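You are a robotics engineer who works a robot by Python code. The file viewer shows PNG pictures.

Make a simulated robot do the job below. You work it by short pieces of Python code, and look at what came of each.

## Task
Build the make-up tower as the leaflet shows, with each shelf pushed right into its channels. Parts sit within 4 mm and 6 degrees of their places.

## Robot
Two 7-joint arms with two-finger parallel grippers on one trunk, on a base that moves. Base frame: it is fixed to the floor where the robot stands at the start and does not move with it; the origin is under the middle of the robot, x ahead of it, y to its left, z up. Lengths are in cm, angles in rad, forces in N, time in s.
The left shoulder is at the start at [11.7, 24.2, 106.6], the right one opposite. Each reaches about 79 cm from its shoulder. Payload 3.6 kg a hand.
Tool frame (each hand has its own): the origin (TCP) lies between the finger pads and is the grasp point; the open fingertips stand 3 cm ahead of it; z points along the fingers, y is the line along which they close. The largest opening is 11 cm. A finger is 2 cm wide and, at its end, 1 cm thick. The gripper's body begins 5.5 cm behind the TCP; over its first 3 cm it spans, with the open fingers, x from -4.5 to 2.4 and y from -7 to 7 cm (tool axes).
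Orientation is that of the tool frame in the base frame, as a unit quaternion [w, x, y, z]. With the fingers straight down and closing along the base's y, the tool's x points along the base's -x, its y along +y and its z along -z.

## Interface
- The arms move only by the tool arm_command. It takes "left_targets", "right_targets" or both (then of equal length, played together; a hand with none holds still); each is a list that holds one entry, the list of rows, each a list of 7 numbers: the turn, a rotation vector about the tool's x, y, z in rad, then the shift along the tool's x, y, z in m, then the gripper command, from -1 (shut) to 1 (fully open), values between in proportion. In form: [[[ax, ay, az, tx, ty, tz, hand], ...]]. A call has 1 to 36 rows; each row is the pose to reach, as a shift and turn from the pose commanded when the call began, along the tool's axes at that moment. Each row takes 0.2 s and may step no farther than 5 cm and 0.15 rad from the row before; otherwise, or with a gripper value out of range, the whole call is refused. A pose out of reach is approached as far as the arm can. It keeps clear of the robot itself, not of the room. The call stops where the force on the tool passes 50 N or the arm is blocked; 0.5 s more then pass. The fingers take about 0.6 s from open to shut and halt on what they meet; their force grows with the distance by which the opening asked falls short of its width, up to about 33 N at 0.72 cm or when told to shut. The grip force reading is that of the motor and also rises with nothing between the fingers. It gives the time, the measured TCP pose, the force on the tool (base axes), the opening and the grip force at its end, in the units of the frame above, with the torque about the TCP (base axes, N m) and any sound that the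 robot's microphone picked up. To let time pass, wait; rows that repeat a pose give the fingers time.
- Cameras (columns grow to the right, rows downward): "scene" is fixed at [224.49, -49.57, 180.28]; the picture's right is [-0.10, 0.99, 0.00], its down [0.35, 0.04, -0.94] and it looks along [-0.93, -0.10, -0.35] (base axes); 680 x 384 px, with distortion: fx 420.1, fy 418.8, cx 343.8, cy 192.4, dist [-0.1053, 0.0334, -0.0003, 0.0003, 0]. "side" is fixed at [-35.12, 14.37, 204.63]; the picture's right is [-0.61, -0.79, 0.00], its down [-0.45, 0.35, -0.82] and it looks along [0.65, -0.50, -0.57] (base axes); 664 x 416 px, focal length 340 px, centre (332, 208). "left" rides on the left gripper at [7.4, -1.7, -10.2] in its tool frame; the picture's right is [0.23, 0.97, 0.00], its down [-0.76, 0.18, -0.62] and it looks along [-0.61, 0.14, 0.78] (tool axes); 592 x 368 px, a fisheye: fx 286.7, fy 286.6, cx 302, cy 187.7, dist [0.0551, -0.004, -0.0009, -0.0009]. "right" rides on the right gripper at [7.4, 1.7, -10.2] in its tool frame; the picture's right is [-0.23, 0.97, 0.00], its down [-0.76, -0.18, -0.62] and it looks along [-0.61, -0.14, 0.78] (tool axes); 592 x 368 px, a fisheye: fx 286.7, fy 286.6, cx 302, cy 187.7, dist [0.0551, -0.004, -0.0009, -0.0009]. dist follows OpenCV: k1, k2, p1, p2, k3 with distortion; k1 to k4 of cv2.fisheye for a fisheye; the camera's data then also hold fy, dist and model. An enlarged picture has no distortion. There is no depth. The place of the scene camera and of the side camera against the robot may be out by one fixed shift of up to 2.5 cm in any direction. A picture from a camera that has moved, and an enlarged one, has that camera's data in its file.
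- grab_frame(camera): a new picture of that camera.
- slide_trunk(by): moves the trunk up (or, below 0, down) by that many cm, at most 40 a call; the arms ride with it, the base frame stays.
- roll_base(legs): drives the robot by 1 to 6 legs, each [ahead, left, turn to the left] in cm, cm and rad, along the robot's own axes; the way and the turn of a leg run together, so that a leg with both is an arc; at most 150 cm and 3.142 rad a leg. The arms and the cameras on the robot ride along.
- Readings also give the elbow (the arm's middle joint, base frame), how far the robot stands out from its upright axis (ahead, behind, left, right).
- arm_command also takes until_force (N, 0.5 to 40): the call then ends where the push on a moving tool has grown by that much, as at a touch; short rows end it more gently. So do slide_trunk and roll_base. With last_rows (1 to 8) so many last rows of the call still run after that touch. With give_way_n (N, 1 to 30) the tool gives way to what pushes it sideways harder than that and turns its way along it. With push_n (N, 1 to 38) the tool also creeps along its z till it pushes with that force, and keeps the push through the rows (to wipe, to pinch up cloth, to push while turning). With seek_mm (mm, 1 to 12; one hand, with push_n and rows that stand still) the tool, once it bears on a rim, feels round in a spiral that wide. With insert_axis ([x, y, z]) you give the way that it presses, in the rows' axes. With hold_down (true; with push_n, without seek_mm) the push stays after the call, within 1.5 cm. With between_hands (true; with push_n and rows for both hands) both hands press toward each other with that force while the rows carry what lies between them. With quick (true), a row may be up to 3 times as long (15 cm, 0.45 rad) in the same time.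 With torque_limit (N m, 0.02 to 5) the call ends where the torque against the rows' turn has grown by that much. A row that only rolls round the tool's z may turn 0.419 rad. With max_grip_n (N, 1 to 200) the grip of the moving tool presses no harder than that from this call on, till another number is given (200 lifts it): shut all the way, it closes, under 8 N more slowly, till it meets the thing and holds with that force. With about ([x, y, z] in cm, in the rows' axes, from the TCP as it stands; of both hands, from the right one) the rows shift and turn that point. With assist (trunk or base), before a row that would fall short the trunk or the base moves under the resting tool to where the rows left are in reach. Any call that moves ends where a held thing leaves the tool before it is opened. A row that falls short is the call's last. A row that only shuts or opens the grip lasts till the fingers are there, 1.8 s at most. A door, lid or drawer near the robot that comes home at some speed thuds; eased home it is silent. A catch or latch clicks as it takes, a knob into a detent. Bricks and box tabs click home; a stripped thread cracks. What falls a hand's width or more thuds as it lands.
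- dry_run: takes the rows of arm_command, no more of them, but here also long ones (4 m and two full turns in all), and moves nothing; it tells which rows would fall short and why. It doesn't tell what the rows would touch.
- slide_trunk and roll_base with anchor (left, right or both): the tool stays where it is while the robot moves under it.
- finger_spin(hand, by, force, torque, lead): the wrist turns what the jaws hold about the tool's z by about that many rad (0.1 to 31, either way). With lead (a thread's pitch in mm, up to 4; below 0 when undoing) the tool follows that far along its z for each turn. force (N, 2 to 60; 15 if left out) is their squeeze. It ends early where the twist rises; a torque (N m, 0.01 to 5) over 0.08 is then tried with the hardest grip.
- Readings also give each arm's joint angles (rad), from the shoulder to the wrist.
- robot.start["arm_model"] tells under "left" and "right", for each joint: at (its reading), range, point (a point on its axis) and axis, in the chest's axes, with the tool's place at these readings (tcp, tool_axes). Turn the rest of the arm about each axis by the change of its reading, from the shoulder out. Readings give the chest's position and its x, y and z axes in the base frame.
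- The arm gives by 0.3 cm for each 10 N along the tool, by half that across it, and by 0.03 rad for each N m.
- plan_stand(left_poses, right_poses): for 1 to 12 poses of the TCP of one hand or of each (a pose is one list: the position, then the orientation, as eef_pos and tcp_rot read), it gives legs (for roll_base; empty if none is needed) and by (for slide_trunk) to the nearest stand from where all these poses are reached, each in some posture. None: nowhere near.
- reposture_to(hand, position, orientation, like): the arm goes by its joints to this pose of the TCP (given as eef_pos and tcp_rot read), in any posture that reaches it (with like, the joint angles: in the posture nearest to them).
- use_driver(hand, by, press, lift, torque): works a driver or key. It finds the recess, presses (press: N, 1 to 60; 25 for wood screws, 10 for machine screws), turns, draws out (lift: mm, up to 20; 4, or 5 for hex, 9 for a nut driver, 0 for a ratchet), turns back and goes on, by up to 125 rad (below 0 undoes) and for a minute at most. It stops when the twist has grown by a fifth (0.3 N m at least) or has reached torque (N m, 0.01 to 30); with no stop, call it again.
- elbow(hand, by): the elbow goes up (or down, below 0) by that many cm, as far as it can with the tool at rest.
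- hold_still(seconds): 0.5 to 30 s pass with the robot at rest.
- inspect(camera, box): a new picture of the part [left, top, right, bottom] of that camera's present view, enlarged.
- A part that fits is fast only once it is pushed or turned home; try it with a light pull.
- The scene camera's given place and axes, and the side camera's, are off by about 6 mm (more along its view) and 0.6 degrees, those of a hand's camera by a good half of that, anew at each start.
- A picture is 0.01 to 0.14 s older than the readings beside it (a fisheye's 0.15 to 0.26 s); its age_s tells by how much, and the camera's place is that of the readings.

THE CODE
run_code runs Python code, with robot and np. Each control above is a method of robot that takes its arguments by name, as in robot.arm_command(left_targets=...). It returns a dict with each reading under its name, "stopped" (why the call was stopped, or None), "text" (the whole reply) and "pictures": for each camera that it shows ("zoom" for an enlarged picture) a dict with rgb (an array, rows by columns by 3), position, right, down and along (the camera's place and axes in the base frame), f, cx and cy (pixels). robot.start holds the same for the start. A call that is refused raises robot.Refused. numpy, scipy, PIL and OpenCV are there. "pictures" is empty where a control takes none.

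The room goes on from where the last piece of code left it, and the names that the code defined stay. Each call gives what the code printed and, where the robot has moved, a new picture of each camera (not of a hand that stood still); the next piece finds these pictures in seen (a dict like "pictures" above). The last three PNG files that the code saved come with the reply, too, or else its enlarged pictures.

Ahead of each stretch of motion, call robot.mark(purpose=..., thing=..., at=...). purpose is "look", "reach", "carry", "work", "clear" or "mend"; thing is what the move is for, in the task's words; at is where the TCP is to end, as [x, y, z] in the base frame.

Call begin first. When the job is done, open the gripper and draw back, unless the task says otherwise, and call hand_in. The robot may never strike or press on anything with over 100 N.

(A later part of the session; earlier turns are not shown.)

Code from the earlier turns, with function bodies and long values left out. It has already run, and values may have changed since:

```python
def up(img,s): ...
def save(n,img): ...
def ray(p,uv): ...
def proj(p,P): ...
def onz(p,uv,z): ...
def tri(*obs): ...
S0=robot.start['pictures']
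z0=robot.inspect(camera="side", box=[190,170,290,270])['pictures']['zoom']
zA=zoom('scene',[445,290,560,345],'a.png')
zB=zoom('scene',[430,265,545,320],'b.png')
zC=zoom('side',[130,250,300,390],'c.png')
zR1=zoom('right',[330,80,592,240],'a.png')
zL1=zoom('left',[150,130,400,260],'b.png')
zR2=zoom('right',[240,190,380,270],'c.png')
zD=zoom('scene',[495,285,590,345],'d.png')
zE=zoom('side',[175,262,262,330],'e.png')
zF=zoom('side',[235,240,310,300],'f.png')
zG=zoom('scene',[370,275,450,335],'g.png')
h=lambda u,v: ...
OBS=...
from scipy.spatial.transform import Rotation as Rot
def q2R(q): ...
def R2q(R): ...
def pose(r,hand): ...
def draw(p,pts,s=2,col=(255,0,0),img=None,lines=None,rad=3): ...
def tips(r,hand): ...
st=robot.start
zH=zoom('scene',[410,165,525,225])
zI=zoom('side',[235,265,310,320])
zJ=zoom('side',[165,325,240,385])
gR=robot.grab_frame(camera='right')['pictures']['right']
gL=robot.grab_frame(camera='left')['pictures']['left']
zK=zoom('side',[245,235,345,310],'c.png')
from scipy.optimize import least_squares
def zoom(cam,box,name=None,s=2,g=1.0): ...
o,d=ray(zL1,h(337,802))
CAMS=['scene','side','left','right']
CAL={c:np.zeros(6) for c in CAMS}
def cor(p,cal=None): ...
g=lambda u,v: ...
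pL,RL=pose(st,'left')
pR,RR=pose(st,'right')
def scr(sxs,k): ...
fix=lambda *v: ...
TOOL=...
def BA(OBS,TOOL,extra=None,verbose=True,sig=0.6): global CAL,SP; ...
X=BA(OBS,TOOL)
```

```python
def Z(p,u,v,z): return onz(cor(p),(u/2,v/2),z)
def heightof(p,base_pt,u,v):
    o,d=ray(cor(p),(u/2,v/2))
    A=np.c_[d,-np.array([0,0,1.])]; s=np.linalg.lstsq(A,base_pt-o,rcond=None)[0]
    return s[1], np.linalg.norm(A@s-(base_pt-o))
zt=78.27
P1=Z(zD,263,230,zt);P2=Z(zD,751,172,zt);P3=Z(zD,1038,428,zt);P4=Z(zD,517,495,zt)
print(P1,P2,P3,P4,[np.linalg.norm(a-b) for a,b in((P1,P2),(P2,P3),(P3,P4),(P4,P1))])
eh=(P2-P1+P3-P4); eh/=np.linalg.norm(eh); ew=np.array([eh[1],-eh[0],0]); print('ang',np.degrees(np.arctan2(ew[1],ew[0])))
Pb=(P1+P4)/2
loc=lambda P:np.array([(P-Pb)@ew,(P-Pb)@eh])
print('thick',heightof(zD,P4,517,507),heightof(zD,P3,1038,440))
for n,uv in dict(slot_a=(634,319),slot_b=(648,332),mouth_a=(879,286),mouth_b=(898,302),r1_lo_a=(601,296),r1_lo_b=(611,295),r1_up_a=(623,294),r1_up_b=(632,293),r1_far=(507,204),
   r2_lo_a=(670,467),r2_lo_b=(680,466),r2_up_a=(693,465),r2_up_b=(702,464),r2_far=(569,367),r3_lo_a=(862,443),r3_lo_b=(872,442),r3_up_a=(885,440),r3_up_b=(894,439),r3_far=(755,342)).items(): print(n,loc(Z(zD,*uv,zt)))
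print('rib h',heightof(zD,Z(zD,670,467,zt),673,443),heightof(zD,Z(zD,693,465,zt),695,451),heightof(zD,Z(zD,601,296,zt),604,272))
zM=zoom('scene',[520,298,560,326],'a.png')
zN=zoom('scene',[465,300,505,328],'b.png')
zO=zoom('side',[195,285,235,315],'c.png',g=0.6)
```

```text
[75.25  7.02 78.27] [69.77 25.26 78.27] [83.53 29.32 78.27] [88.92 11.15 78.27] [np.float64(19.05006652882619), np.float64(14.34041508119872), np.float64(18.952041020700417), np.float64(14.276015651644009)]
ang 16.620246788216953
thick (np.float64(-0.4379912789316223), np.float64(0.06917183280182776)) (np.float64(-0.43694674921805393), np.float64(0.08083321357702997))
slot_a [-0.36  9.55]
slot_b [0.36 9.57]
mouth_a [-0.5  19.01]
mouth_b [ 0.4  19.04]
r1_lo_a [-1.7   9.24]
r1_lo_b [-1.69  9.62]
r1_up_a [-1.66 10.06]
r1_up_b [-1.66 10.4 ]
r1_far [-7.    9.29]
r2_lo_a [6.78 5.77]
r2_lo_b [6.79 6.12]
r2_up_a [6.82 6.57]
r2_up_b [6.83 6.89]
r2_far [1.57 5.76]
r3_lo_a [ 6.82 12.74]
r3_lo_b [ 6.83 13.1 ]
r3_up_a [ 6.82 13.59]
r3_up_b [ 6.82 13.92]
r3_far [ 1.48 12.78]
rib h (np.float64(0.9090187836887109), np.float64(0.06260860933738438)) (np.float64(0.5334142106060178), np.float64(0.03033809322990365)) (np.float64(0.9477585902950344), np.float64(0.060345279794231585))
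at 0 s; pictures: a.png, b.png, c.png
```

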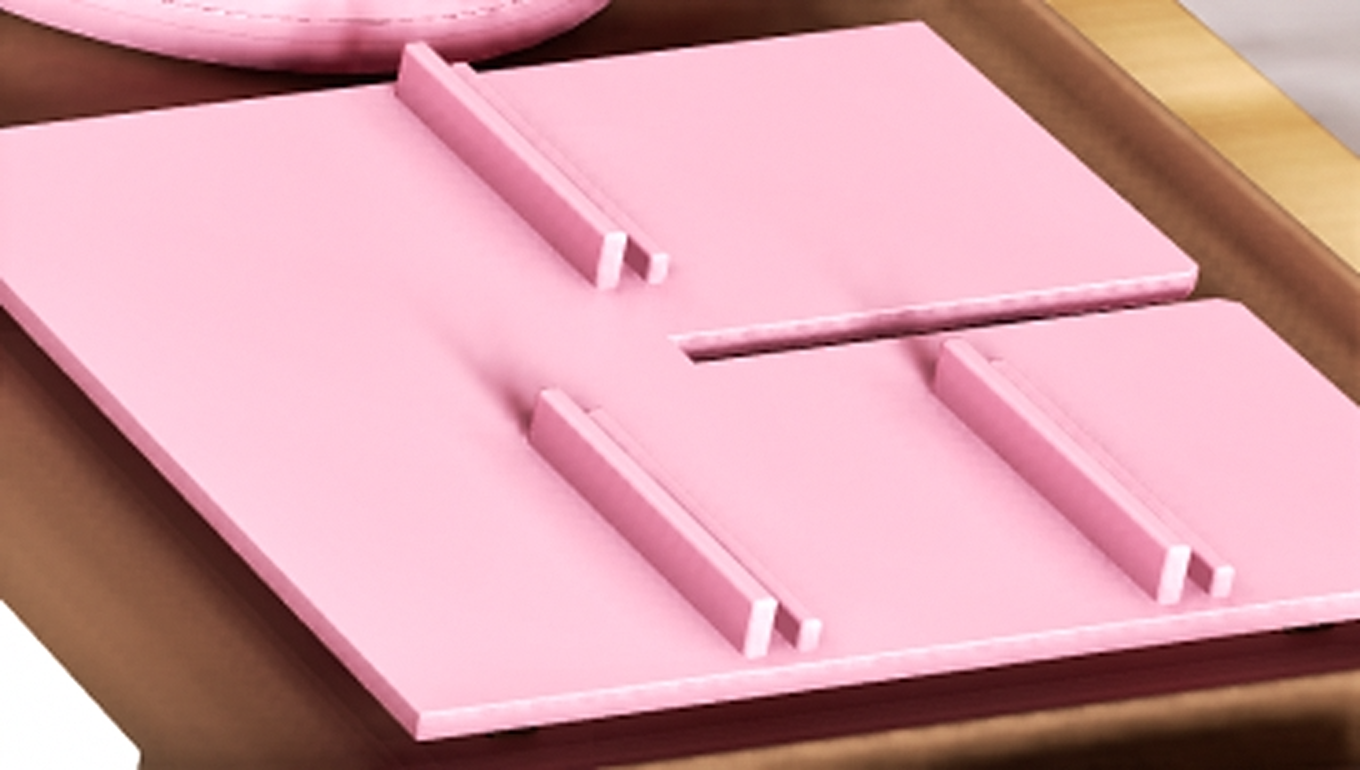

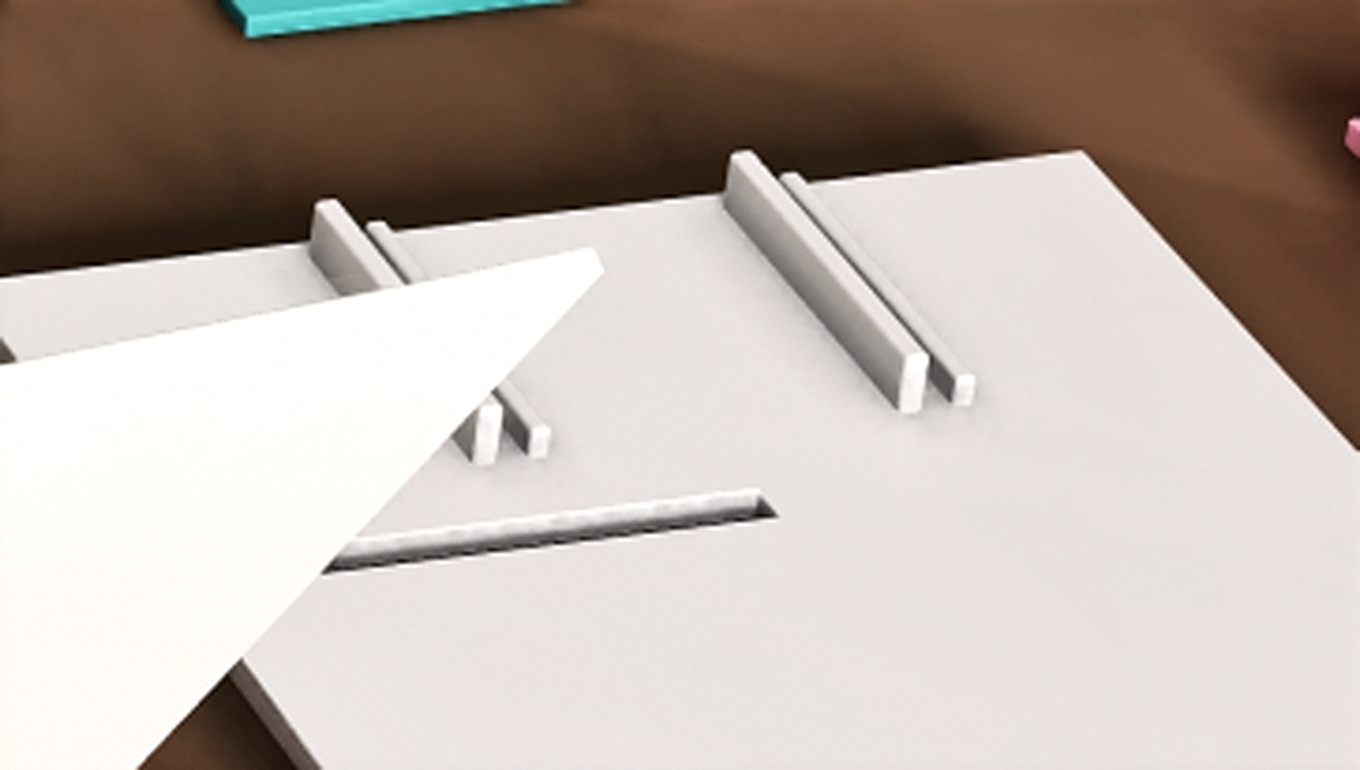

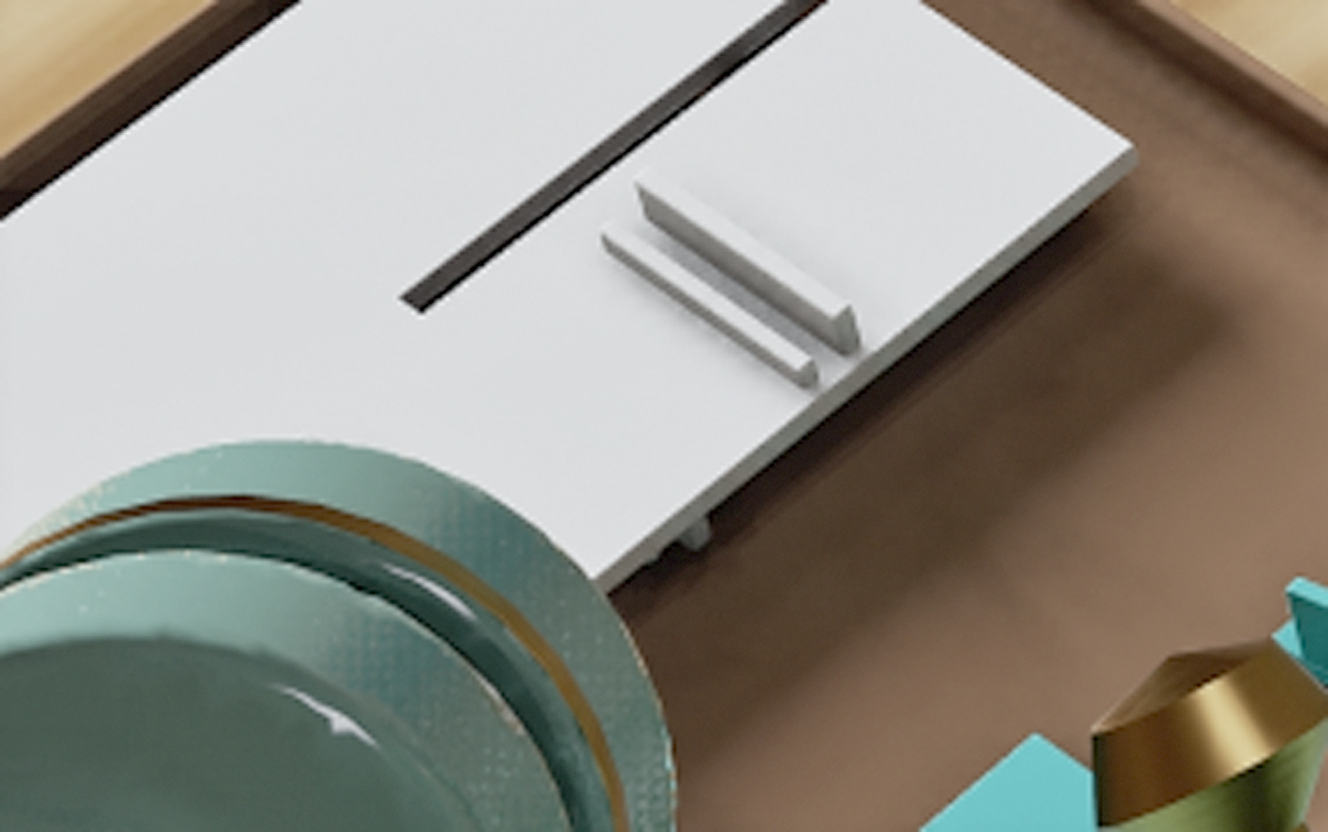

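```python
def fitcircle(obs,x0):
    # obs: list of (pic,uv) ; circle horizontal: cx,cy,z,r
    def f(x):
        return [np.hypot(*(onz(cor(p),uv,x[2])[:2]-x[:2]))-x[3] for p,uv in obs]
    s=least_squares(f,x0); return s.x,np.abs(s.fun).max()
ob=[(zG,h(*uv)) for uv in [(381,430),(395,360),(450,308),(530,278),(620,270),(720,280),(820,315),(900,365),(950,425),(962,475),(500,570),(580,603)]]
ob+=[(zF,h(*uv)) for uv in [(323,430),(345,368),(420,296),(520,247),(620,234),(700,245),(335,490),(400,556),(480,588),(560,594),(640,581)]]
print('base rim outer',fitcircle(ob,[83.6,-35.2,79,9.3]))
ob=[(zB,h(*uv)) for uv in [(853,255),(880,206),(940,186),(1000,183),(1080,193),(1180,228),(1260,282),(1301,340),(1270,394),(1200,409),(1100,407),(1000,379),(900,321)]]
ob+=[(zL1,h(*uv)) for uv in [(586,668),(610,600),(680,545),(770,522),(860,535),(940,592),(970,662),(945,730)]]
ob+=[(zJ,h(*uv)) for uv in [(26,540),(60,400),(200,265),(420,187),(60,645),(200,711),(340,695)]]
print('top rim outer',fitcircle(ob,[61,16,80,8]))
zP=zoom('scene',[388,296,430,324],'a.png',g=0.7)
zQ=zoom('side',[248,255,282,285],'b.png',g=0.7)
zS=zoom('scene',[436,282,490,306],'c.png')
```

```text
base rim outer (array([ 83.56, -35.23,  78.71,   9.2 ]), np.float64(0.14760005303100598))
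top rim outer (array([61.91, 15.54, 79.54,  7.92]), np.float64(0.32713337635941997))
at 0 s; pictures: a.png, b.png, c.png
```

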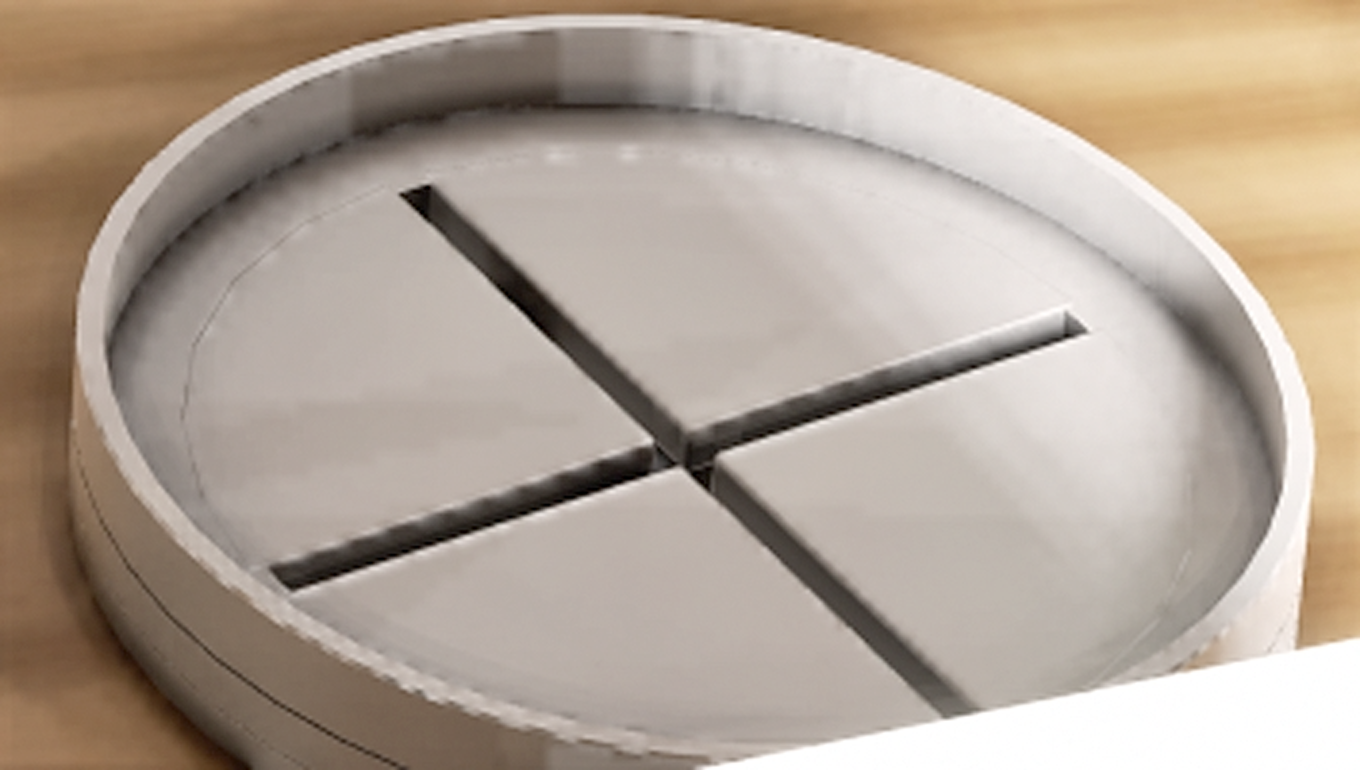

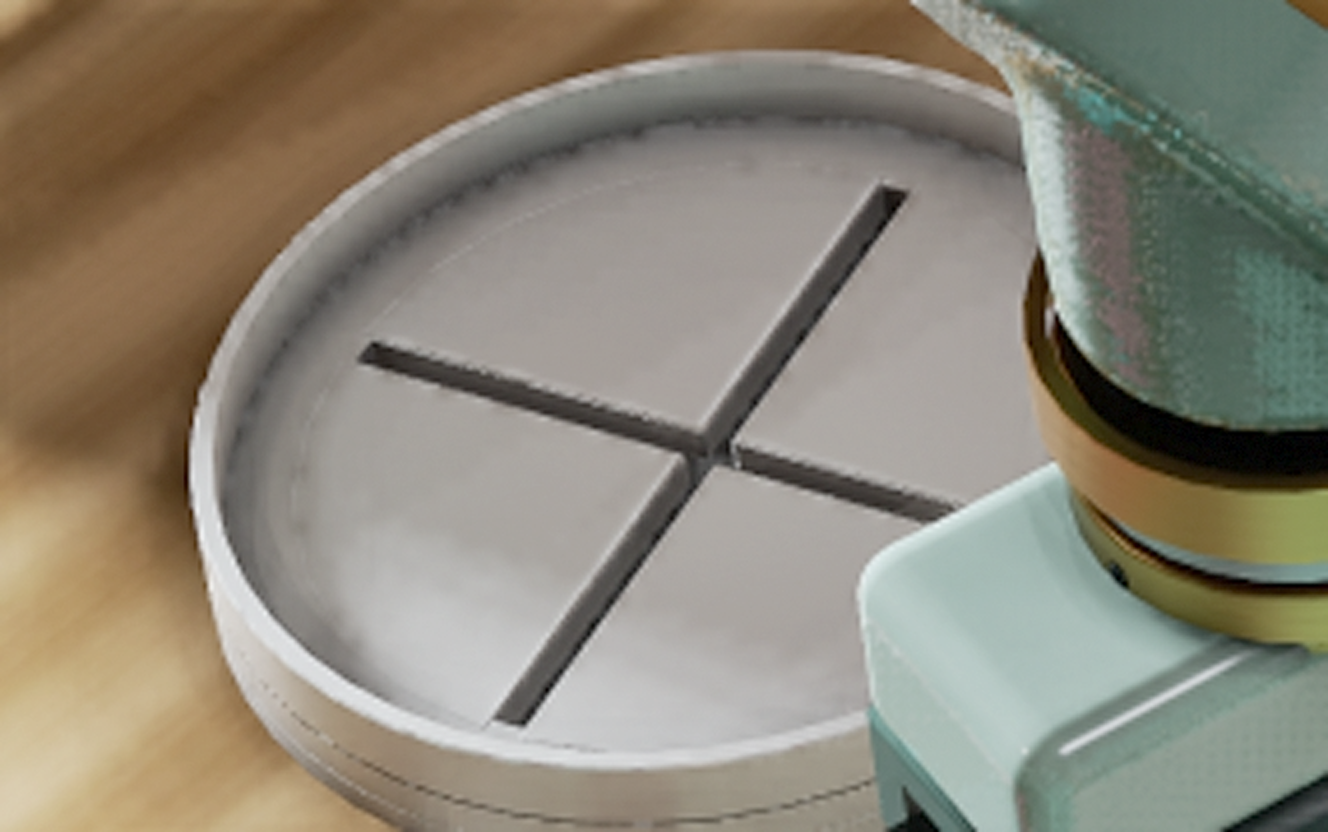

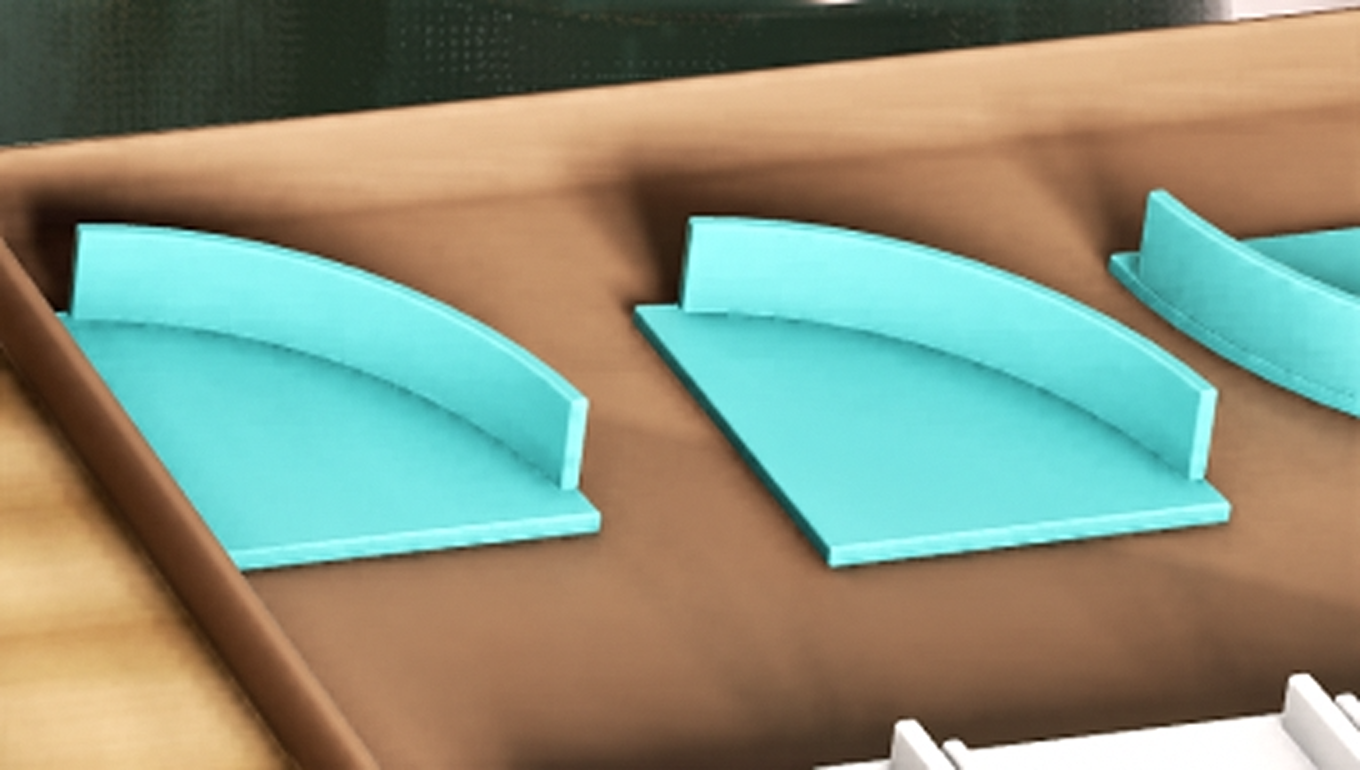

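```python
zb=77.38
ends={'n':[(zP,399,193),(zP,434,183)],'l':[(zP,1063,307),(zP,1089,331)],'r':[(zP,264,565),(zP,293,592)],'f_s':[(zQ,357,362),(zQ,377,337)],'r_s':[(zQ,880,180),(zQ,910,191)],'l_s':[(zQ,490,720),(zQ,524,727)],
 'c1':[(zP,650,441),(zP,718,455)],'c2':[(zP,686,428),(zP,681,468)]}
E={}
for k,v in ends.items():
    a,b=[Z(p,u,w,zb) for p,u,w in v]; E[k]=(a+b)/2; print(k,E[k],'w',np.linalg.norm(a-b))
ang=lambda v:np.degrees(np.arctan2(v[1],v[0]))
print(ang(E['l']-E['r']),np.linalg.norm(E['l']-E['r']),(E['l']+E['r'])/2,ang(E['l_s']-E['r_s']),np.linalg.norm(E['l_s']-E['r_s']),(E['l_s']+E['r_s'])/2,ang(E['f_s']-E['n']),np.linalg.norm(E['f_s']-E['n']),(E['f_s']+E['n'])/2)
zs_=76.93
a=Z(zS,833,548,zs_);b=Z(zS,1229,503,zs_);c=Z(zS,636,306,zs_)
print('S2',a,b,c,np.linalg.norm(b-a),np.linalg.norm(c-a),ang(b-a),ang(c-a),'thick',heightof(zS,a,832,567),heightof(zS,b,1228,521))
e1=(b-a)/np.linalg.norm(b-a); e2=np.array([-e1[1],e1[0],0])
for uv in [(1188,479),(1203,478),(683,310),(900,338),(1050,392),(800,316)]:
    P=Z(zS,*uv,zs_)-a; print(uv,P@e1,P@e2,np.linalg.norm(P))
print('rim h',heightof(zS,Z(zS,1203,478,zs_),1215,391),heightof(zS,Z(zS,683,310,zs_),692,222))
b1=Z(zS,600,512,zs_); print('S1 b',b1, 'edge pt',Z(zS,232,553,zs_),ang(b1-Z(zS,232,553,zs_)))
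# leaflet
z0['cam']='side'
LB=[onz(cor(z0),uv,76) for uv in [(282,393),(485,221),(176,346)]]; print('leaflet foot',LB)
sc=S0['scene']; sc['cam']='scene'; sd=S0['side']; sd['cam']='side'
print('leaflet top',tri((cor(z0),(152,196)),(cor(zA),h(430,276))), tri((cor(z0),(385,41)),(cor(sc),(351,336))))
print('door',tri((cor(gR),g(1313,22)),(cor(gL),g(1063,215))))
print('cab foot',onz(cor(gL),g(845,128),0),onz(cor(gR),g(1073,20),0),onz(cor(gR),g(535,293),0))
print('table corners',onz(cor(sc),(312,298),76),onz(cor(sd),(72,311),76))
```

```text
n [ 77.5  -39.02  77.38] w 0.6416338594785659
l [ 79.76 -29.02  77.38] w 0.6680264988122007
r [ 87.5  -41.34  77.38] w 0.7235159168678033
f_s [ 89.79 -31.32  77.38] w 0.6983200171764454
r_s [ 87.57 -41.31  77.38] w 0.6826339551579232
l_s [ 79.83 -28.97  77.38] w 0.658609909828725
c1 [ 83.67 -35.19  77.38] w 1.0310294560135502
c2 [ 83.67 -35.2   77.38] w 1.0016861570231141
122.15212261472288 14.54415875194228 [ 83.63 -35.18  77.38] 122.0754307804311 14.567729047732932 [ 83.7  -35.14  77.38] 32.074313316658504 14.502775456854195 [ 83.65 -35.17  77.38]
S2 [72.39 -9.33 76.93] [70.28 -2.24 76.93] [ 65.34 -11.47  76.93] 7.3947731365423985 7.374706594819874 106.6485212694672 -163.12763312218624 thick (np.float64(-0.37845400480881636), np.float64(0.026215939332706023)) (np.float64(-0.3591727576449369), np.float64(0.028320894144220544))
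(1188, 479) 7.050892841525314 0.7784698714327799 7.093737040756549
(1203, 478) 7.32363747434243 0.7594740346608437 7.362911561666132
(683, 310) 0.7424328076936423 7.110165738816421 7.148822511951093
(900, 338) 4.150631313847755 5.619125390435369 6.985865047145484
(1050, 392) 5.96770965920508 3.616224975600278 6.97786798748191
(800, 316) 2.716590288098012 6.567407758081556 7.1070885357014
rim h (np.float64(1.765939340581172), np.float64(0.020700650497869236)) (np.float64(1.8167365832343765), np.float64(0.0423960617213195))
S1 b [ 71.78 -13.15  76.93] edge pt [ 73.71 -19.63  76.93] 106.5639738687559
leaflet foot [array([101.77, -21.89,  76.  ]), array([117.19, -60.54,  76.  ]), array([118.62, -14.43,  76.  ])]
leaflet top (array([114.49, -15.87, 102.51]), [0.03, 0.03]) (array([130.82, -55.14, 102.47]), [0.11, 0.11])
door (array([45.71, 54.66, 22.4 ]), [0.09, 0.09])
cab foot [46.7  24.92  0.  ] [47.01 24.85  0.  ] [ 75.63 -74.28   0.  ]
table corners [ 76.04 -75.82  76.  ] [117.18  46.9   76.  ]
at 0 s; pictures: none, as the robot has not moved
```

```python
AM=robot.start['arm_model']
def rv(v): return Rot.from_rotvec(v).as_matrix()
def rz(d): return rv([0,0,np.radians(d)])
def u(d): return np.array([np.cos(np.radians(d)),np.sin(np.radians(d)),0.])
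UP=np.array([0,0,1.])
def axang(a,t):
    K=np.array([[0,-a[2],a[1]],[a[2],0,-a[0]],[-a[1],a[0],0]]); return np.eye(3)+np.sin(t)*K+(1-np.cos(t))*K@K
def FK(hand,q):
    m=AM[hand]; R=np.eye(3); t=np.zeros(3); P=[];A=[]
    for i in range(7):
        a=np.array(m['axis'][i]); a=a/np.linalg.norm(a); p=np.array(m['point'][i])
        P.append(R@p+t); A.append(R@a)
        Ri=axang(a,q[i]-m['at'][i]); t=R@(p-Ri@p)+t; R=R@Ri
    return R@np.array(m['tcp'])+t, R@np.array(m['tool_axes']).T, np.array(P), np.array(A)
def chest(r): return np.array(r['chest position']), np.array(r['chest axes']).T
cp,cR=chest(st)
for hd in('left','right'):
    p,R,P,A=FK(hd,st[hd+'_joint angles']); print(cp+cR@p,(cR@R).round(2).tolist(),cp+cR@P[3])
def ik(hand,q,p,R,ch,it=40,k=0.08):
    cp,cR=ch; p=cR.T@(p-cp); R=cR.T@R; lim=np.array(AM[hand]['range']); q=np.array(q,float); mid=lim.mean(1); hr=(lim[:,1]-lim[:,0])/2
    for i in range(it):
        x,Rx,P,A=FK(hand,q)
        e=np.r_[(p-x)/30,Rot.from_matrix(R@Rx.T).as_rotvec()]
        J=np.r_[np.cross(A,x-P).T/30,A.T]
        Ji=J.T@np.linalg.inv(J@J.T+1e-3*np.eye(6))
        s=(q-mid)/hr; dq=Ji@e+(np.eye(7)-Ji@J)@(-k*s**5*(i<it-10)*3)
        dq*=min(1,0.15/np.abs(dq).max()); q=np.clip(q+dq,lim[:,0]+.01,lim[:,1]-.01)
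    x,Rx,P,A=FK(hand,q)
    return q,np.linalg.norm(p-x),np.linalg.norm(Rot.from_matrix(R@Rx.T).as_rotvec()),cp+cR@P[3],cp+cR@P[5]
def interp(a,b,s):
    return a[0]+(b[0]-a[0])*s, a[1]@rv(Rot.from_matrix(a[1].T@b[1]).as_rotvec()*s)
def follow(hand,q,poses,ch,names=None,show=True):
    cp,cR=ch; x,Rx,_,_=FK(hand,q); cur=(cp+cR@x,cR@Rx)
    for j,t in enumerate(poses):
        n=int(max(np.linalg.norm(t[0]-cur[0])/5,np.linalg.norm(Rot.from_matrix(cur[1].T@t[1]).as_rotvec())/.2))+1; w=0
        for i in range(1,n+1):
            q,ep,er,el,wr=ik(hand,q,*interp(cur,t,i/n),ch,it=18); w=max(w,ep+20*er)
        if show: print(hand,names[j] if names else j,q,'worst %.1f'%w,'elbow',el.round(0),'wrist',wr.round(0))
        cur=t
    return q
def Rdown(ydeg): y=u(ydeg); z=-UP; return np.c_[np.cross(y,z),y,z]
def Rhor(zdeg,ysign=1): z=u(zdeg); y=UP*ysign; return np.c_[np.cross(y,z),y,z]
def Rflat(zdeg): pass
B=np.array([83.66,-35.17,77.38]); TA=16.6; xt=u(TA); yt=u(TA+90)
def tf(x,y,z=0): return np.r_[(B+x*xt+y*yt)[:2],z]
def standch(x,y,hd):
    c=tf(x,y); Rb=rz(hd); return c+Rb@(cp-np.array([-.06,.12,0])), Rb@cR
gP=Pb+eh*9.83+ew*(-4.3); print('pink grip',gP)
W1,W2,W3=X['W1'],X['W2'],X['W3']; Wb=(W1+W3)/2
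gW=Wb+yt*13.33-xt*4.3; print('white grip',gW,ang(W1-W3),ang(W2-W1))
zbot=76.6
L2=(np.r_[(B+u(212.1)*3.3+u(122.1)*4.3)[:2],zbot+9.83],Rhor(32.1))
R2=(np.r_[(B+u(302.1)*3.3+u(212.1)*4.3)[:2],zbot+13.33],Rhor(122.1))
lift=lambda P,d:(P[0]+UP*d,P[1])
L1=(gP+UP*3.1,Rdown(TA+90)); R1=(gW+UP*3.1,Rdown(TA+90))
for sx,sy,hd in [(-52,16,32),(-54,14,35),(-52,18,25)]:
    ch=standch(sx,sy,hd); print('stand',sx,sy,hd,tf(sx,sy))
    follow('left',st['left_joint angles'],[L1,lift(L1,15),lift(L2,8),L2],ch,['pick','up','over','in'])
    follow('right',st['right_joint angles'],[R1,lift(R1,15),lift(R2,20),R2],ch,['pick','up','over','in'])
```

```text
[ 34.07   7.3  106.81] [[-1.0, -0.0, 0.0], [-0.0, 1.0, 0.0], [-0.0, 0.0, -1.0]] [ 32.82  36.22 126.26]
[ 40.34 -25.   108.07] [[-1.0, 0.0, -0.0], [0.0, 1.0, -0.0], [0.0, -0.0, -1.0]] [ 27.82 -48.97 116.76]
pink grip [75.15 17.27 78.27]
white grip [80.78 -1.96 78.23] 16.607802605839254 106.46431600742645
stand -52 16 32 [ 29.26 -34.69   0.  ]
left pick [ 1.65  0.4  -1.4   1.02  1.98 -1.89  0.94] worst 0.0 elbow [ 46.  16. 101.] wrist [ 75.  17. 100.]
left up [ 1.94  0.39 -1.43  0.99  2.33 -2.21  1.11] worst 0.0 elbow [ 47.  16. 110.] wrist [ 75.  17. 115.]
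left over [ 1.96 -0.39 -2.01  1.44  1.81 -2.85  1.94] worst 28.0 elbow [ 58.  -6. 109.] wrist [ 70. -29.  96.]
left in [ 1.61 -0.39 -2.17  1.3   1.6  -2.85  1.94] worst 30.8 elbow [57. -6. 98.] wrist [ 68. -28.  83.]
right pick [ 1.87 -0.01 -1.87  0.99 -1.85  1.59 -2.37] worst 0.0 elbow [ 77. -30. 107.] wrist [ 81.  -2. 100.]
right up [ 2.15 -0.01 -1.83  0.96 -1.76  1.86 -2.53] worst 0.0 elbow [ 76. -30. 115.] wrist [ 81.  -2. 115.]
right over [ 1.1   1.64 -0.76  1.86 -0.42  1.59 -2.99] worst 11.4 elbow [ 70. -75. 108.] wrist [ 92. -56. 110.]
right in [ 1.02  1.49 -1.23  1.72 -0.51  1.61 -2.99] worst 22.3 elbow [ 72. -73. 103.] wrist [ 92. -56.  90.]
stand -54 14 35 [ 27.91 -37.18   0.  ]
left pick [ 1.66  0.18 -1.31  0.62  1.89 -1.89  0.71] worst 0.0 elbow [ 47.   9. 102.] wrist [ 75.  17. 100.]
left up [ 1.89  0.14 -1.19  0.57  2.1  -2.29  0.91] worst 0.0 elbow [ 48.   9. 109.] wrist [ 75.  17. 115.]
left over [ 1.53 -0.39 -1.82  1.35  0.88 -2.61  1.19] worst 19.3 elbow [53. -8. 97.] wrist [ 67. -33.  91.]
left in [ 1.07 -0.39 -1.76  1.16  0.09 -2.19  0.78] worst 17.4 elbow [ 48. -11.  87.] wrist [ 64. -35.  81.]
right pick [ 1.86 -0.02 -1.87  0.86 -1.85  1.61 -2.44] worst 0.0 elbow [ 75. -30. 106.] wrist [ 81.  -2. 100.]
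right up [ 2.13 -0.03 -1.85  0.83 -1.78  1.89 -2.61] worst 0.0 elbow [ 74. -30. 115.] wrist [ 81.  -2. 115.]
right over [ 1.2   1.65 -0.86  1.84 -0.41  1.56 -2.99] worst 11.1 elbow [ 70. -75. 108.] wrist [ 92. -56. 110.]
right in [ 1.18  1.5  -1.4   1.7  -0.46  1.58 -2.99] worst 22.6 elbow [ 73. -73. 104.] wrist [ 92. -56.  90.]
stand -52 18 25 [ 28.68 -32.78   0.  ]
left pick [ 1.66  0.63 -1.45  1.26  2.02 -1.86  1.07] worst 0.0 elbow [ 46.  20. 102.] wrist [ 75.  17. 100.]
left up [ 1.99  0.62 -1.52  1.23  2.39 -2.15  1.22] worst 0.0 elbow [ 47.  20. 111.] wrist [ 75.  17. 115.]
left over [ 2.05 -0.39 -2.06  1.44  1.97 -2.85  2.02] worst 25.6 elbow [ 60.  -7. 111.] wrist [ 70. -31.  97.]
left in [ 1.81 -0.39 -2.28  1.34  1.96 -2.85  2.16] worst 31.3 elbow [ 60.  -7. 104.] wrist [ 70. -27.  86.]
right pick [ 1.85 -0.19 -1.87  0.81 -1.85  1.62 -2.51] worst 0.0 elbow [ 73. -29. 106.] wrist [ 81.  -2. 100.]
right up [ 2.13 -0.19 -1.82  0.77 -1.77  1.9  -2.68] worst 0.0 elbow [ 72. -30. 114.] wrist [ 81.  -2. 115.]
right over [ 0.86  0.84  0.11  1.75 -1.27  1.94 -2.99] worst 0.2 elbow [ 72. -65.  91.] wrist [ 92. -56. 110.]
right in [ 0.47  0.72  0.08  1.61 -1.56  2.14 -2.99] worst 12.3 elbow [ 65. -66.  84.] wrist [ 92. -56.  90.]
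at 0 s; pictures: none, as the robot has not moved
```

```python
def vrot(a,t):
    K=np.array([[0,-a[2],a[1]],[a[2],0,-a[0]],[-a[1],a[0],0]]); t=np.asarray(t)[...,None,None]
    return np.eye(3)+np.sin(t)*K+(1-np.cos(t))*(K@K)
def sub1(a,p,q):
    p=p-(p@a)[...,None]*a; q=q-(q@a)[...,None]*a
    return np.arctan2(np.cross(p,q)@a,(p*q).sum(-1))
def three(a1,a2,a3,R):
    # R = R1 R2 R3, two branches
    v=R@a3; c=v@a1
    k=(a1@a2)*(a2@a3); Ac=a1@a3-k; Bs=a1@np.cross(a2,a3)
    m=np.hypot(Ac,Bs); ph=np.arctan2(Bs,Ac); x=(c-k)/m; ok=np.abs(x)<=1; d=np.arccos(np.clip(x,-1,1)); out=[]
    for s in(1,-1):
        t2=ph+s*d; R2=vrot(a2,t2); t1=sub1(a1,R2@a3,v); R3=np.swapaxes(vrot(a1,t1)@R2,-1,-2)@R
        e=np.cross(a3,a2); t3=sub1(a3,np.broadcast_to(e,v.shape),R3@e); out.append(np.stack([t1,t2,t3],-1))
    return out,ok
PSI=np.radians(np.arange(0,360,4.))
GEO={}
for hd in('left','right'):
    m=AM[hd]; A=np.array(m['axis']); A/=np.linalg.norm(A,axis=1)[:,None]; P=np.array(m['point'])
    t=np.linspace(*m['range'][3],400)-m['at'][3]; Wp=P[3]+vrot(A[3],t)@(P[5]-P[3]); dd=np.linalg.norm(Wp-P[1],axis=1); i0=dd.argmax()
    GEO[hd]=(A,P,np.array(m['at']),np.array(m['range']),t[i0:],dd[i0:],np.array(m['tool_axes']).T,np.array(m['tcp'])); print(dd.max(),dd.min(),t[i0]+m['at'][3])
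def allik(hd,p,R,ch):
    A,P,at,lim,tt,dd,T0,tcp=GEO[hd]; cp_,cR_=ch; p=cR_.T@(p-cp_); R=cR_.T@R@T0.T
    W=p+R@(P[5]-tcp); d=np.linalg.norm(W-P[1])
    if d>dd[0] or d<dd[-1]: return None
    t4=np.interp(-d,-dd,tt); R4=axang(A[3],t4); w0=P[3]+R4@(P[5]-P[3])-P[1]; w0/=np.linalg.norm(w0); n=(W-P[1])/d
    def fr(n,e): e=e-(e@n)*n; e/=np.linalg.norm(e); return np.c_[n,e,np.cross(n,e)]
    Rs=vrot(n,PSI)@(fr(n,cR_.T@-UP)@fr(w0,P[3]-P[1]).T)
    sh,ok1=three(A[0],A[1],A[2],Rs); wr,ok2=three(A[4],A[5],A[6],np.swapaxes(Rs@R4,-1,-2)@R)
    el=cp_+(P[1]+Rs@(P[3]-P[1]))@cR_.T
    Q=np.array([np.c_[s,np.full(len(PSI),t4),w]+at for s in sh for w in wr]); mid=lim.mean(1)
    Q=(Q-mid+np.pi)%(2*np.pi)-np.pi+mid
    mg=np.minimum(Q-lim[:,0],lim[:,1]-Q).min(-1); mg[:,~(ok1&ok2)]=-9
    mg=np.minimum(mg,(el[:,2]-84)/20)
    return Q,mg,el
def pathok(hd,q0,poses,ch,full=False):
    cp_,cR_=ch; x,Rx,_,_=FK(hd,q0); cur=(cp_+cR_@x,cR_@Rx); Qp=np.array(q0)[None]; best=np.array([9.]); hist=[]; first=True
    for j,t in enumerate(poses):
        n=int(max(np.linalg.norm(t[0]-cur[0])/6,np.linalg.norm(Rot.from_matrix(cur[1].T@t[1]).as_rotvec())/.2))+1
        for i in range(1,n+1):
            s=allik(hd,*interp(cur,t,i/n),ch)
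            if s is None: return (-5,j)
            Q,mg,el=s; k=mg>-0.0
            if not k.any(): return (-1,j)
            E=np.broadcast_to(el,Q.shape[:2]+(3,))[k]; Q=Q[k]; mg=mg[k]
            if first and i<4 and j==0: mg=np.maximum(mg,0.1*(5-i))
            Dm=np.abs(Q[:,None]-Qp[None]).max(-1); V=np.where(Dm<0.5,best[None]-1e-3*Dm,-9); b=V.argmax(1); best=np.minimum(V.max(1),mg); Qp=Q
            if best.max()<-1: return (-2,j)
            hist.append((Q,b,E,j if i==n else None))
        cur=t; first=False
    if full:
        i=best.argmax(); out=[]
        for Q,b,E,j in hist[::-1]:
            if j is not None: out.append((j,Q[i],E[i]))
            i=b[i]
        for j,q,e in out[::-1]: print('  ',j,q,e.round(0))
    return (round(float(best.max()),2),len(poses))
def panelposes(n,flip,which,rail=None):
    # returns pick pose, place pose
    Rl=np.c_[xt,yt,UP]  # panel frame lying: w,h,normal
    if which=='pink':
        w,hh=rail or (-4.3,9.83); org=Pb; nn=n
    else:
        w,hh=rail or (-4.3,13.33); org=np.r_[Wb[:2],78.25]; nn=n+90
    Rf=np.c_[np.cross(UP,u(nn)),UP,u(nn)]; of=np.r_[B[:2],zbot]+u(nn)*0.22
    Rt=np.c_[[-1,0,0],[0,1,0],[0,0,-1]] if not flip else np.c_[[1,0,0],[0,-1,0],[0,0,-1]]
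    pt=np.array([w,hh,3.1])
    return (org+Rl@pt,Rl@Rt),(of+Rf@pt,Rf@Rt)
import itertools,time
t0=time.time()
res={}
for n in(212.1,122.1):
  for which in('pink','white'):
    for hd in('left','right'):
      for flip in(0,1):
        a,b=panelposes(n,flip,which); good=[]
        for sx,sy,hg in itertools.product((-52,),(0,10,20,30),(0,17,35)):
            ch=standch(sx,sy,hg)
            if any((s:=allik(hd,*pp,ch)) is None or s[1].max()<0 for pp in(a,b)): continue
            r=pathok(hd,st[hd+'_joint angles'],[lift(a,10),a,lift(a,14),lift(b,8 if which=='pink' else 20),b],ch)
            good.append((sy,hg,r[0] if r[0]>0 else r))
        print(n,which,hd,flip,good)
print(time.time()-t0)
```

```text
60.28757714866833 24.197629159720766 0.19640714285714278
60.282706148887996 24.191664659565834 0.19640714285714278
212.1 pink left 0 [(0, 17, (-2, 4)), (10, 17, (-2, 3))]
212.1 pink left 1 [(0, 17, (-2, 0)), (10, 17, (-2, 0))]
212.1 pink right 0 [(30, 35, (-2, 3))]
212.1 pink right 1 [(30, 35, (-2, 0))]
212.1 white left 0 []
212.1 white left 1 []
212.1 white right 0 [(10, 35, (-2, 3)), (20, 35, (-2, 4)), (30, 17, (-2, 3)), (30, 35, (-2, 3))]
212.1 white right 1 [(10, 35, (-2, 0)), (20, 35, (-2, 0)), (30, 17, (-2, 0)), (30, 35, (-2, 0))]
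122.1 pink left 0 [(0, 0, 0.09), (0, 17, 0.2), (10, 0, (-2, 0)), (10, 17, 0.23), (10, 35, 0.29), (20, 0, 0.02), (20, 17, 0.27), (20, 35, 0.12), (30, 0, 0.16), (30, 17, 0.28)]
122.1 pink left 1 [(0, 0, (-2, 0)), (0, 17, (-2, 0)), (10, 0, 0.01), (10, 17, (-2, 0)), (10, 35, (-2, 0)), (20, 0, 0.02), (20, 17, (-2, 0)), (20, 35, (-2, 0)), (30, 0, 0.14), (30, 17, (-2, 0))]
122.1 pink right 0 []
122.1 pink right 1 []
122.1 white left 0 [(0, 17, (-2, 4)), (0, 35, (-2, 4)), (10, 17, (-2, 4))]
122.1 white left 1 [(0, 17, (-2, 0)), (0, 35, (-2, 0)), (10, 17, (-2, 0))]
122.1 white right 0 [(30, 17, (-5, 3))]
122.1 white right 1 [(30, 17, (-2, 0))]
5.9822304248809814
at 0 s; pictures: none, as the robot has not moved
```

```python
def pathok2(hd,poses,chs,q0=None,full=False,br=None):
    # poses: list of (p,R); chs: a chest per pose (interpolated) or one
    if isinstance(chs,tuple): chs=[chs]*len(poses)
    hist=[];Qp=None
    seq=[(poses[0],chs[0],0,True)]
    for j in range(1,len(poses)):
        a,b=poses[j-1],poses[j]
        n=int(max(np.linalg.norm(a[0]-b[0])/5,np.linalg.norm(Rot.from_matrix(a[1].T@b[1]).as_rotvec())/.15,np.linalg.norm(Rot.from_matrix(chs[j-1][1].T@chs[j][1]).as_rotvec())/.1))+1
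        seq+=[(interp(a,b,i/n),interp(chs[j-1],chs[j],i/n),j,i==n) for i in range(1,n+1)]
    for ps,ch,j,key in seq:
        s=allik(hd,*ps,ch)
        if s is None: return (-5,j)
        Q,mg,el=s; k=mg>0
        if Qp is None and br is not None: k&=(Q[...,5]*br>0)
        if not k.any(): return (-1,j)
        E=np.broadcast_to(el,Q.shape[:2]+(3,))[k]; Q=Q[k]; mg=mg[k]
        if Qp is None:
            b=np.zeros(len(Q),int); best=mg.copy() if q0 is None else np.where(np.abs(Q-np.array(q0)).max(1)<0.35,9.,-9)
        else:
            Dm=np.abs(Q[:,None]-Qp[None]).max(-1); V=np.where(Dm<0.5,best[None]-1e-3*Dm,-9); b=V.argmax(1); best=np.minimum(V.max(1),mg)
        Qp=Q
        if best.max()<-1: return (-2,j)
        hist.append((Q,b,E,j if key else None))
    if full:
        i=best.argmax(); out=[]
        for Q,b,E,j in hist[::-1]:
            if j is not None: out.append((j,Q[i],E[i]))
            i=b[i]
        for j,q,e in out[::-1]: print('  ',j,q,e.round(0))
    return round(float(best.max()),2)
def mar(hd,ps,ch,br=None):
    s=allik(hd,*ps,ch)
    if s is None: return -5
    m=s[1] if br is None else np.where(s[0][...,5]*br>0,s[1],-9)
    return round(float(m.max()),2)
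for n in(122.1,212.1):
  for flip in(0,1):
    a,b=panelposes(n,flip,'white'); pa,pb=panelposes(n,0,'pink')
    print('n',n,'flip',flip)
    for sx,sy,hg in itertools.product((-51,),(-10,0,10,20,28),(-15,0,15,30,50)):
        ch=standch(sx,sy,hg)
        row=[mar('right',a,ch,1),mar('right',a,ch,-1),'|',mar('right',lift(b,20),ch,1),mar('right',b,ch,1),'|',mar('right',lift(b,20),ch,-1),mar('right',b,ch,-1),'| L',mar('left',pa,ch),mar('left',pb,ch)]
        if max(min(row[3:5]),min(row[6:8]))>0.05: print(sy,hg,*row)
```

```text
n 122.1 flip 0
-10 15 -5 -5 | 0.25 0.3 | 0.25 0.3 | L 0.28 0.76
-10 30 -5 -5 | 0.27 0.33 | 0.27 0.33 | L -5 0.74
0 -15 -5 -5 | 0.07 0.16 | 0.08 0.15 | L 0.86 0.39
0 0 -5 -5 | 0.31 0.36 | 0.32 0.36 | L 0.85 0.5
0 15 -5 -5 | 0.17 0.34 | 0.17 0.34 | L 0.85 0.72
10 -15 -5 -5 | 0.23 0.42 | 0.4 0.41 | L 0.85 0.35
10 0 -5 -5 | 0.16 0.32 | 0.16 0.32 | L 0.85 0.53
20 -15 -5 -5 | 0.12 0.44 | 0.28 0.44 | L 0.64 0.43
28 -15 -5 -5 | 0.24 0.43 | 0.27 0.43 | L 0.51 0.57
n 122.1 flip 1
-10 15 -5 -5 | 0.25 0.3 | 0.25 0.3 | L 0.28 0.76
-10 30 -5 -5 | 0.27 0.33 | 0.27 0.33 | L -5 0.74
0 -15 -5 -5 | 0.07 0.16 | 0.08 0.16 | L 0.86 0.39
0 0 -5 -5 | 0.31 0.36 | 0.32 0.36 | L 0.85 0.5
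0 15 -5 -5 | 0.17 0.34 | 0.17 0.34 | L 0.85 0.72
10 -15 -5 -5 | 0.23 0.28 | 0.4 0.42 | L 0.85 0.35
10 0 -5 -5 | 0.16 0.32 | 0.16 0.32 | L 0.85 0.53
20 -15 -5 -5 | 0.12 0.24 | 0.28 0.44 | L 0.64 0.43
28 -15 -5 -5 | 0.24 0.25 | 0.27 0.43 | L 0.51 0.57
n 212.1 flip 0
-10 0 -5 -5 | 0.43 0.42 | 0.45 0.37 | L 0.6 0.01
-10 15 -5 -5 | 0.53 0.65 | 0.54 0.48 | L 0.28 0.06
-10 30 -5 -5 | 0.49 0.64 | 0.47 0.42 | L -5 0.26
-10 50 -5 -5 | 0.21 0.38 | 0.21 0.38 | L -5 0.29
0 -15 -5 -5 | 0.24 0.15 | 0.24 0.15 | L 0.86 -0.07
0 0 -5 -5 | 0.52 0.63 | 0.58 0.45 | L 0.85 -0.08
0 15 -5 -5 | 0.48 0.64 | 0.49 0.39 | L 0.85 -0.05
0 30 -5 -5 | 0.46 0.61 | 0.46 0.3 | L 0.62 0.16
0 50 0.4 0.4 | 0.26 0.42 | 0.26 0.42 | L -5 0.05
10 -15 -5 -5 | 0.41 0.32 | 0.41 0.31 | L 0.85 -0.06
10 0 -5 -5 | 0.52 0.68 | 0.56 0.45 | L 0.85 -0.09
10 15 -5 -5 | 0.43 0.7 | 0.43 0.39 | L 0.85 -0.03
10 30 0.02 0.02 | 0.53 0.68 | 0.53 0.41 | L 0.86 0.04
10 50 0.78 0.82 | 0.4 0.58 | 0.38 0.58 | L -5 -0.23
20 -15 -5 -5 | 0.49 0.3 | 0.49 0.3 | L 0.64 -0.02
20 0 -5 -5 | 0.58 0.8 | 0.59 0.48 | L 0.73 -0.09
20 15 -0.12 -0.12 | 0.46 0.79 | 0.46 0.4 | L 0.85 -0.05
20 30 0.51 0.51 | 0.65 0.87 | 0.61 0.55 | L 0.85 -0.33
20 50 0.75 0.81 | 0.35 0.64 | 0.36 0.64 | L -5 -5
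28 0 -5 -5 | 0.67 0.6 | 0.67 0.6 | L 0.65 -0.04
28 15 0.3 0.3 | 0.57 0.78 | 0.53 0.49 | L 0.85 -0.45
28 30 0.71 0.78 | 0.7 0.73 | 0.69 0.57 | L 0.73 -5
28 50 0.61 0.61 | 0.36 0.42 | 0.36 0.42 | L -5 -5
n 212.1 flip 1
-10 0 -5 -5 | 0.48 0.43 | 0.3 0.23 | L 0.6 0.01
-10 15 -5 -5 | 0.79 0.76 | 0.44 0.41 | L 0.28 0.06
-10 30 -5 -5 | 0.49 0.64 | 0.43 0.42 | L -5 0.26
-10 50 -5 -5 | 0.21 0.38 | 0.21 0.38 | L -5 0.29
0 -15 -5 -5 | 0.24 0.15 | 0.24 0.1 | L 0.86 -0.07
0 0 -5 -5 | 0.72 0.66 | 0.32 0.2 | L 0.85 -0.08
0 15 -5 -5 | 0.72 0.78 | 0.31 0.32 | L 0.85 -0.05
0 30 -5 -5 | 0.46 0.61 | 0.25 0.3 | L 0.62 0.16
0 50 0.4 0.4 | 0.26 0.42 | 0.17 0.42 | L -5 0.05
10 -15 -5 -5 | 0.41 0.32 | 0.38 0.19 | L 0.85 -0.06
10 0 -5 -5 | 0.92 0.77 | 0.25 0.1 | L 0.85 -0.09
10 15 -5 -5 | 0.75 0.81 | 0.19 0.19 | L 0.85 -0.03
10 30 0.02 0.02 | 0.53 0.68 | 0.18 0.41 | L 0.86 0.04
10 50 0.78 0.82 | 0.43 0.58 | 0.28 0.55 | L -5 -0.23
20 -15 -5 -5 | 0.49 0.3 | 0.49 0.3 | L 0.64 -0.02
20 0 -5 -5 | 1.05 0.8 | 0.4 0.17 | L 0.73 -0.09
20 15 -0.12 -0.12 | 0.89 0.83 | 0.34 0.14 | L 0.85 -0.05
20 30 0.51 0.51 | 0.72 0.87 | 0.36 0.32 | L 0.85 -0.33
20 50 0.75 0.81 | 0.55 0.64 | 0.36 0.42 | L -5 -5
28 0 -5 -5 | 0.72 0.6 | 0.59 0.37 | L 0.65 -0.04
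28 15 0.3 0.3 | 0.83 0.78 | 0.53 0.26 | L 0.85 -0.45
28 30 0.77 0.78 | 0.74 0.73 | 0.57 0.26 | L 0.73 -5
28 50 0.61 0.61 | 0.36 0.42 | 0.36 0.36 | L -5 -5
at 0 s; pictures: none, as the robot has not moved
```

```python
def carry(ps,ch1,ch2):
    R=ch2[1]@ch1[1].T; return ch2[0]+R@(ps[0]-ch1[0]), R@ps[1]
def startpose(hd,ch):
    x,Rx,_,_=FK(hd,st[hd+'_joint angles']); return ch[0]+ch[1]@x, ch[1]@Rx
pa,pb=panelposes(122.1,0,'pink',(3.3,9.85)); wa,wb=panelposes(122.1,0,'white',(-3.3,9.85))
print(pa[0],wa[0],pb[0],wb[0])
for sx,sy,hg in itertools.product((-50,),(18,22,26,30,34),(10,17,24,31,38)):
    ch=standch(sx,sy,hg)
    l=pathok2('left',[startpose('left',ch),lift(pa,8),pa,lift(pa,14)],ch,st['left_joint angles'])
    r=pathok2('right',[startpose('right',ch),lift(wa,8),wa,lift(wa,14)],ch,st['right_joint angles'])
    print(sy,hg,l,r,end=' ; ')
print()
chA=standch(-50,26,27)
for sx,sy,hg in itertools.product((-50,-54),(8,14,20,26),(-20,-12,-4,4)):
    ch=standch(sx,sy,hg)
    l=pathok2('left',[carry(lift(pa,14),chA,ch),lift(pb,8),pb],ch,br=-1)
    r=[pathok2('right',[carry(lift(wa,14),chA,ch),lift(wb,19),wb],ch,br=b) for b in(1,-1)]
    print(sx,sy,hg,l,r)
```

```text
[82.43 19.46 81.37] [82.73 -5.01 81.35] [ 79.1  -34.11  86.45] [ 79.09 -34.14  86.45]
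18 10 0.07 (-5, 1) ; 18 17 0.08 0.09 ; 18 24 0.09 0.34 ; 18 31 0.09 0.34 ; 18 38 (-5, 1) 0.35 ; 22 10 0.08 (-1, 2) ; 22 17 0.08 0.27 ; 22 24 0.09 0.32 ; 22 31 0.1 0.33 ; 22 38 (-5, 1) 0.34 ; 26 10 0.08 0.16 ; 26 17 0.1 0.33 ; 26 24 0.1 0.32 ; 26 31 0.11 0.33 ; 26 38 (-5, 1) 0.34 ; 30 10 0.09 0.25 ; 30 17 0.1 0.33 ; 30 24 0.1 0.31 ; 30 31 0.11 0.31 ; 30 38 (-5, 1) 0.33 ; 34 10 0.09 0.26 ; 34 17 0.1 0.31 ; 34 24 0.11 0.31 ; 34 31 0.11 0.32 ; 34 38 (-5, 1) 0.31 ; 
-50 8 -20 (-5, 1) [0.09, (-2, 2)]
-50 8 -12 (-5, 1) [0.06, (-2, 2)]
-50 8 -4 (-5, 1) [(-2, 1), (-2, 2)]
-50 8 4 0.1 [(-2, 1), (-2, 2)]
-50 14 -20 (-5, 1) [0.12, 0.08]
-50 14 -12 (-5, 1) [(-2, 1), (-2, 2)]
-50 14 -4 0.08 [(-2, 1), (-2, 2)]
-50 14 4 0.18 [(-2, 1), (-5, 1)]
-50 20 -20 (-5, 1) [0.05, 0.1]
-50 20 -12 0.08 [0.01, 0.01]
-50 20 -4 0.19 [(-2, 1), (-2, 2)]
-50 20 4 0.28 [(-5, 1), (-5, 1)]
-50 26 -20 0.11 [0.1, 0.1]
-50 26 -12 0.22 [0.02, 0.02]
-50 26 -4 0.32 [(-2, 1), 0.0]
-50 26 4 0.4 [(-2, 1), (-5, 1)]
-54 8 -20 (-5, 1) [0.12, (-2, 2)]
-54 8 -12 0.0 [0.03, (-2, 2)]
-54 8 -4 0.1 [0.0, (-2, 2)]
-54 8 4 0.2 [(-2, 1), (-2, 2)]
-54 14 -20 (-5, 1) [0.13, 0.1]
-54 14 -12 0.08 [0.08, 0.06]
-54 14 -4 0.18 [(-2, 1), (-2, 2)]
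-54 14 4 0.28 [(-2, 1), (-2, 2)]
-54 20 -20 0.07 [0.06, 0.1]
-54 20 -12 0.18 [0.06, 0.02]
-54 20 -4 0.28 [(-2, 1), (-2, 2)]
-54 20 4 0.38 [(-2, 1), (-2, 2)]
-54 26 -20 0.19 [0.16, 0.12]
-54 26 -12 0.3 [0.04, 0.04]
-54 26 -4 0.4 [(-2, 1), 0.01]
-54 26 4 0.49 [(-2, 1), 0.0]
at 0 s; pictures: none, as the robot has not moved
```

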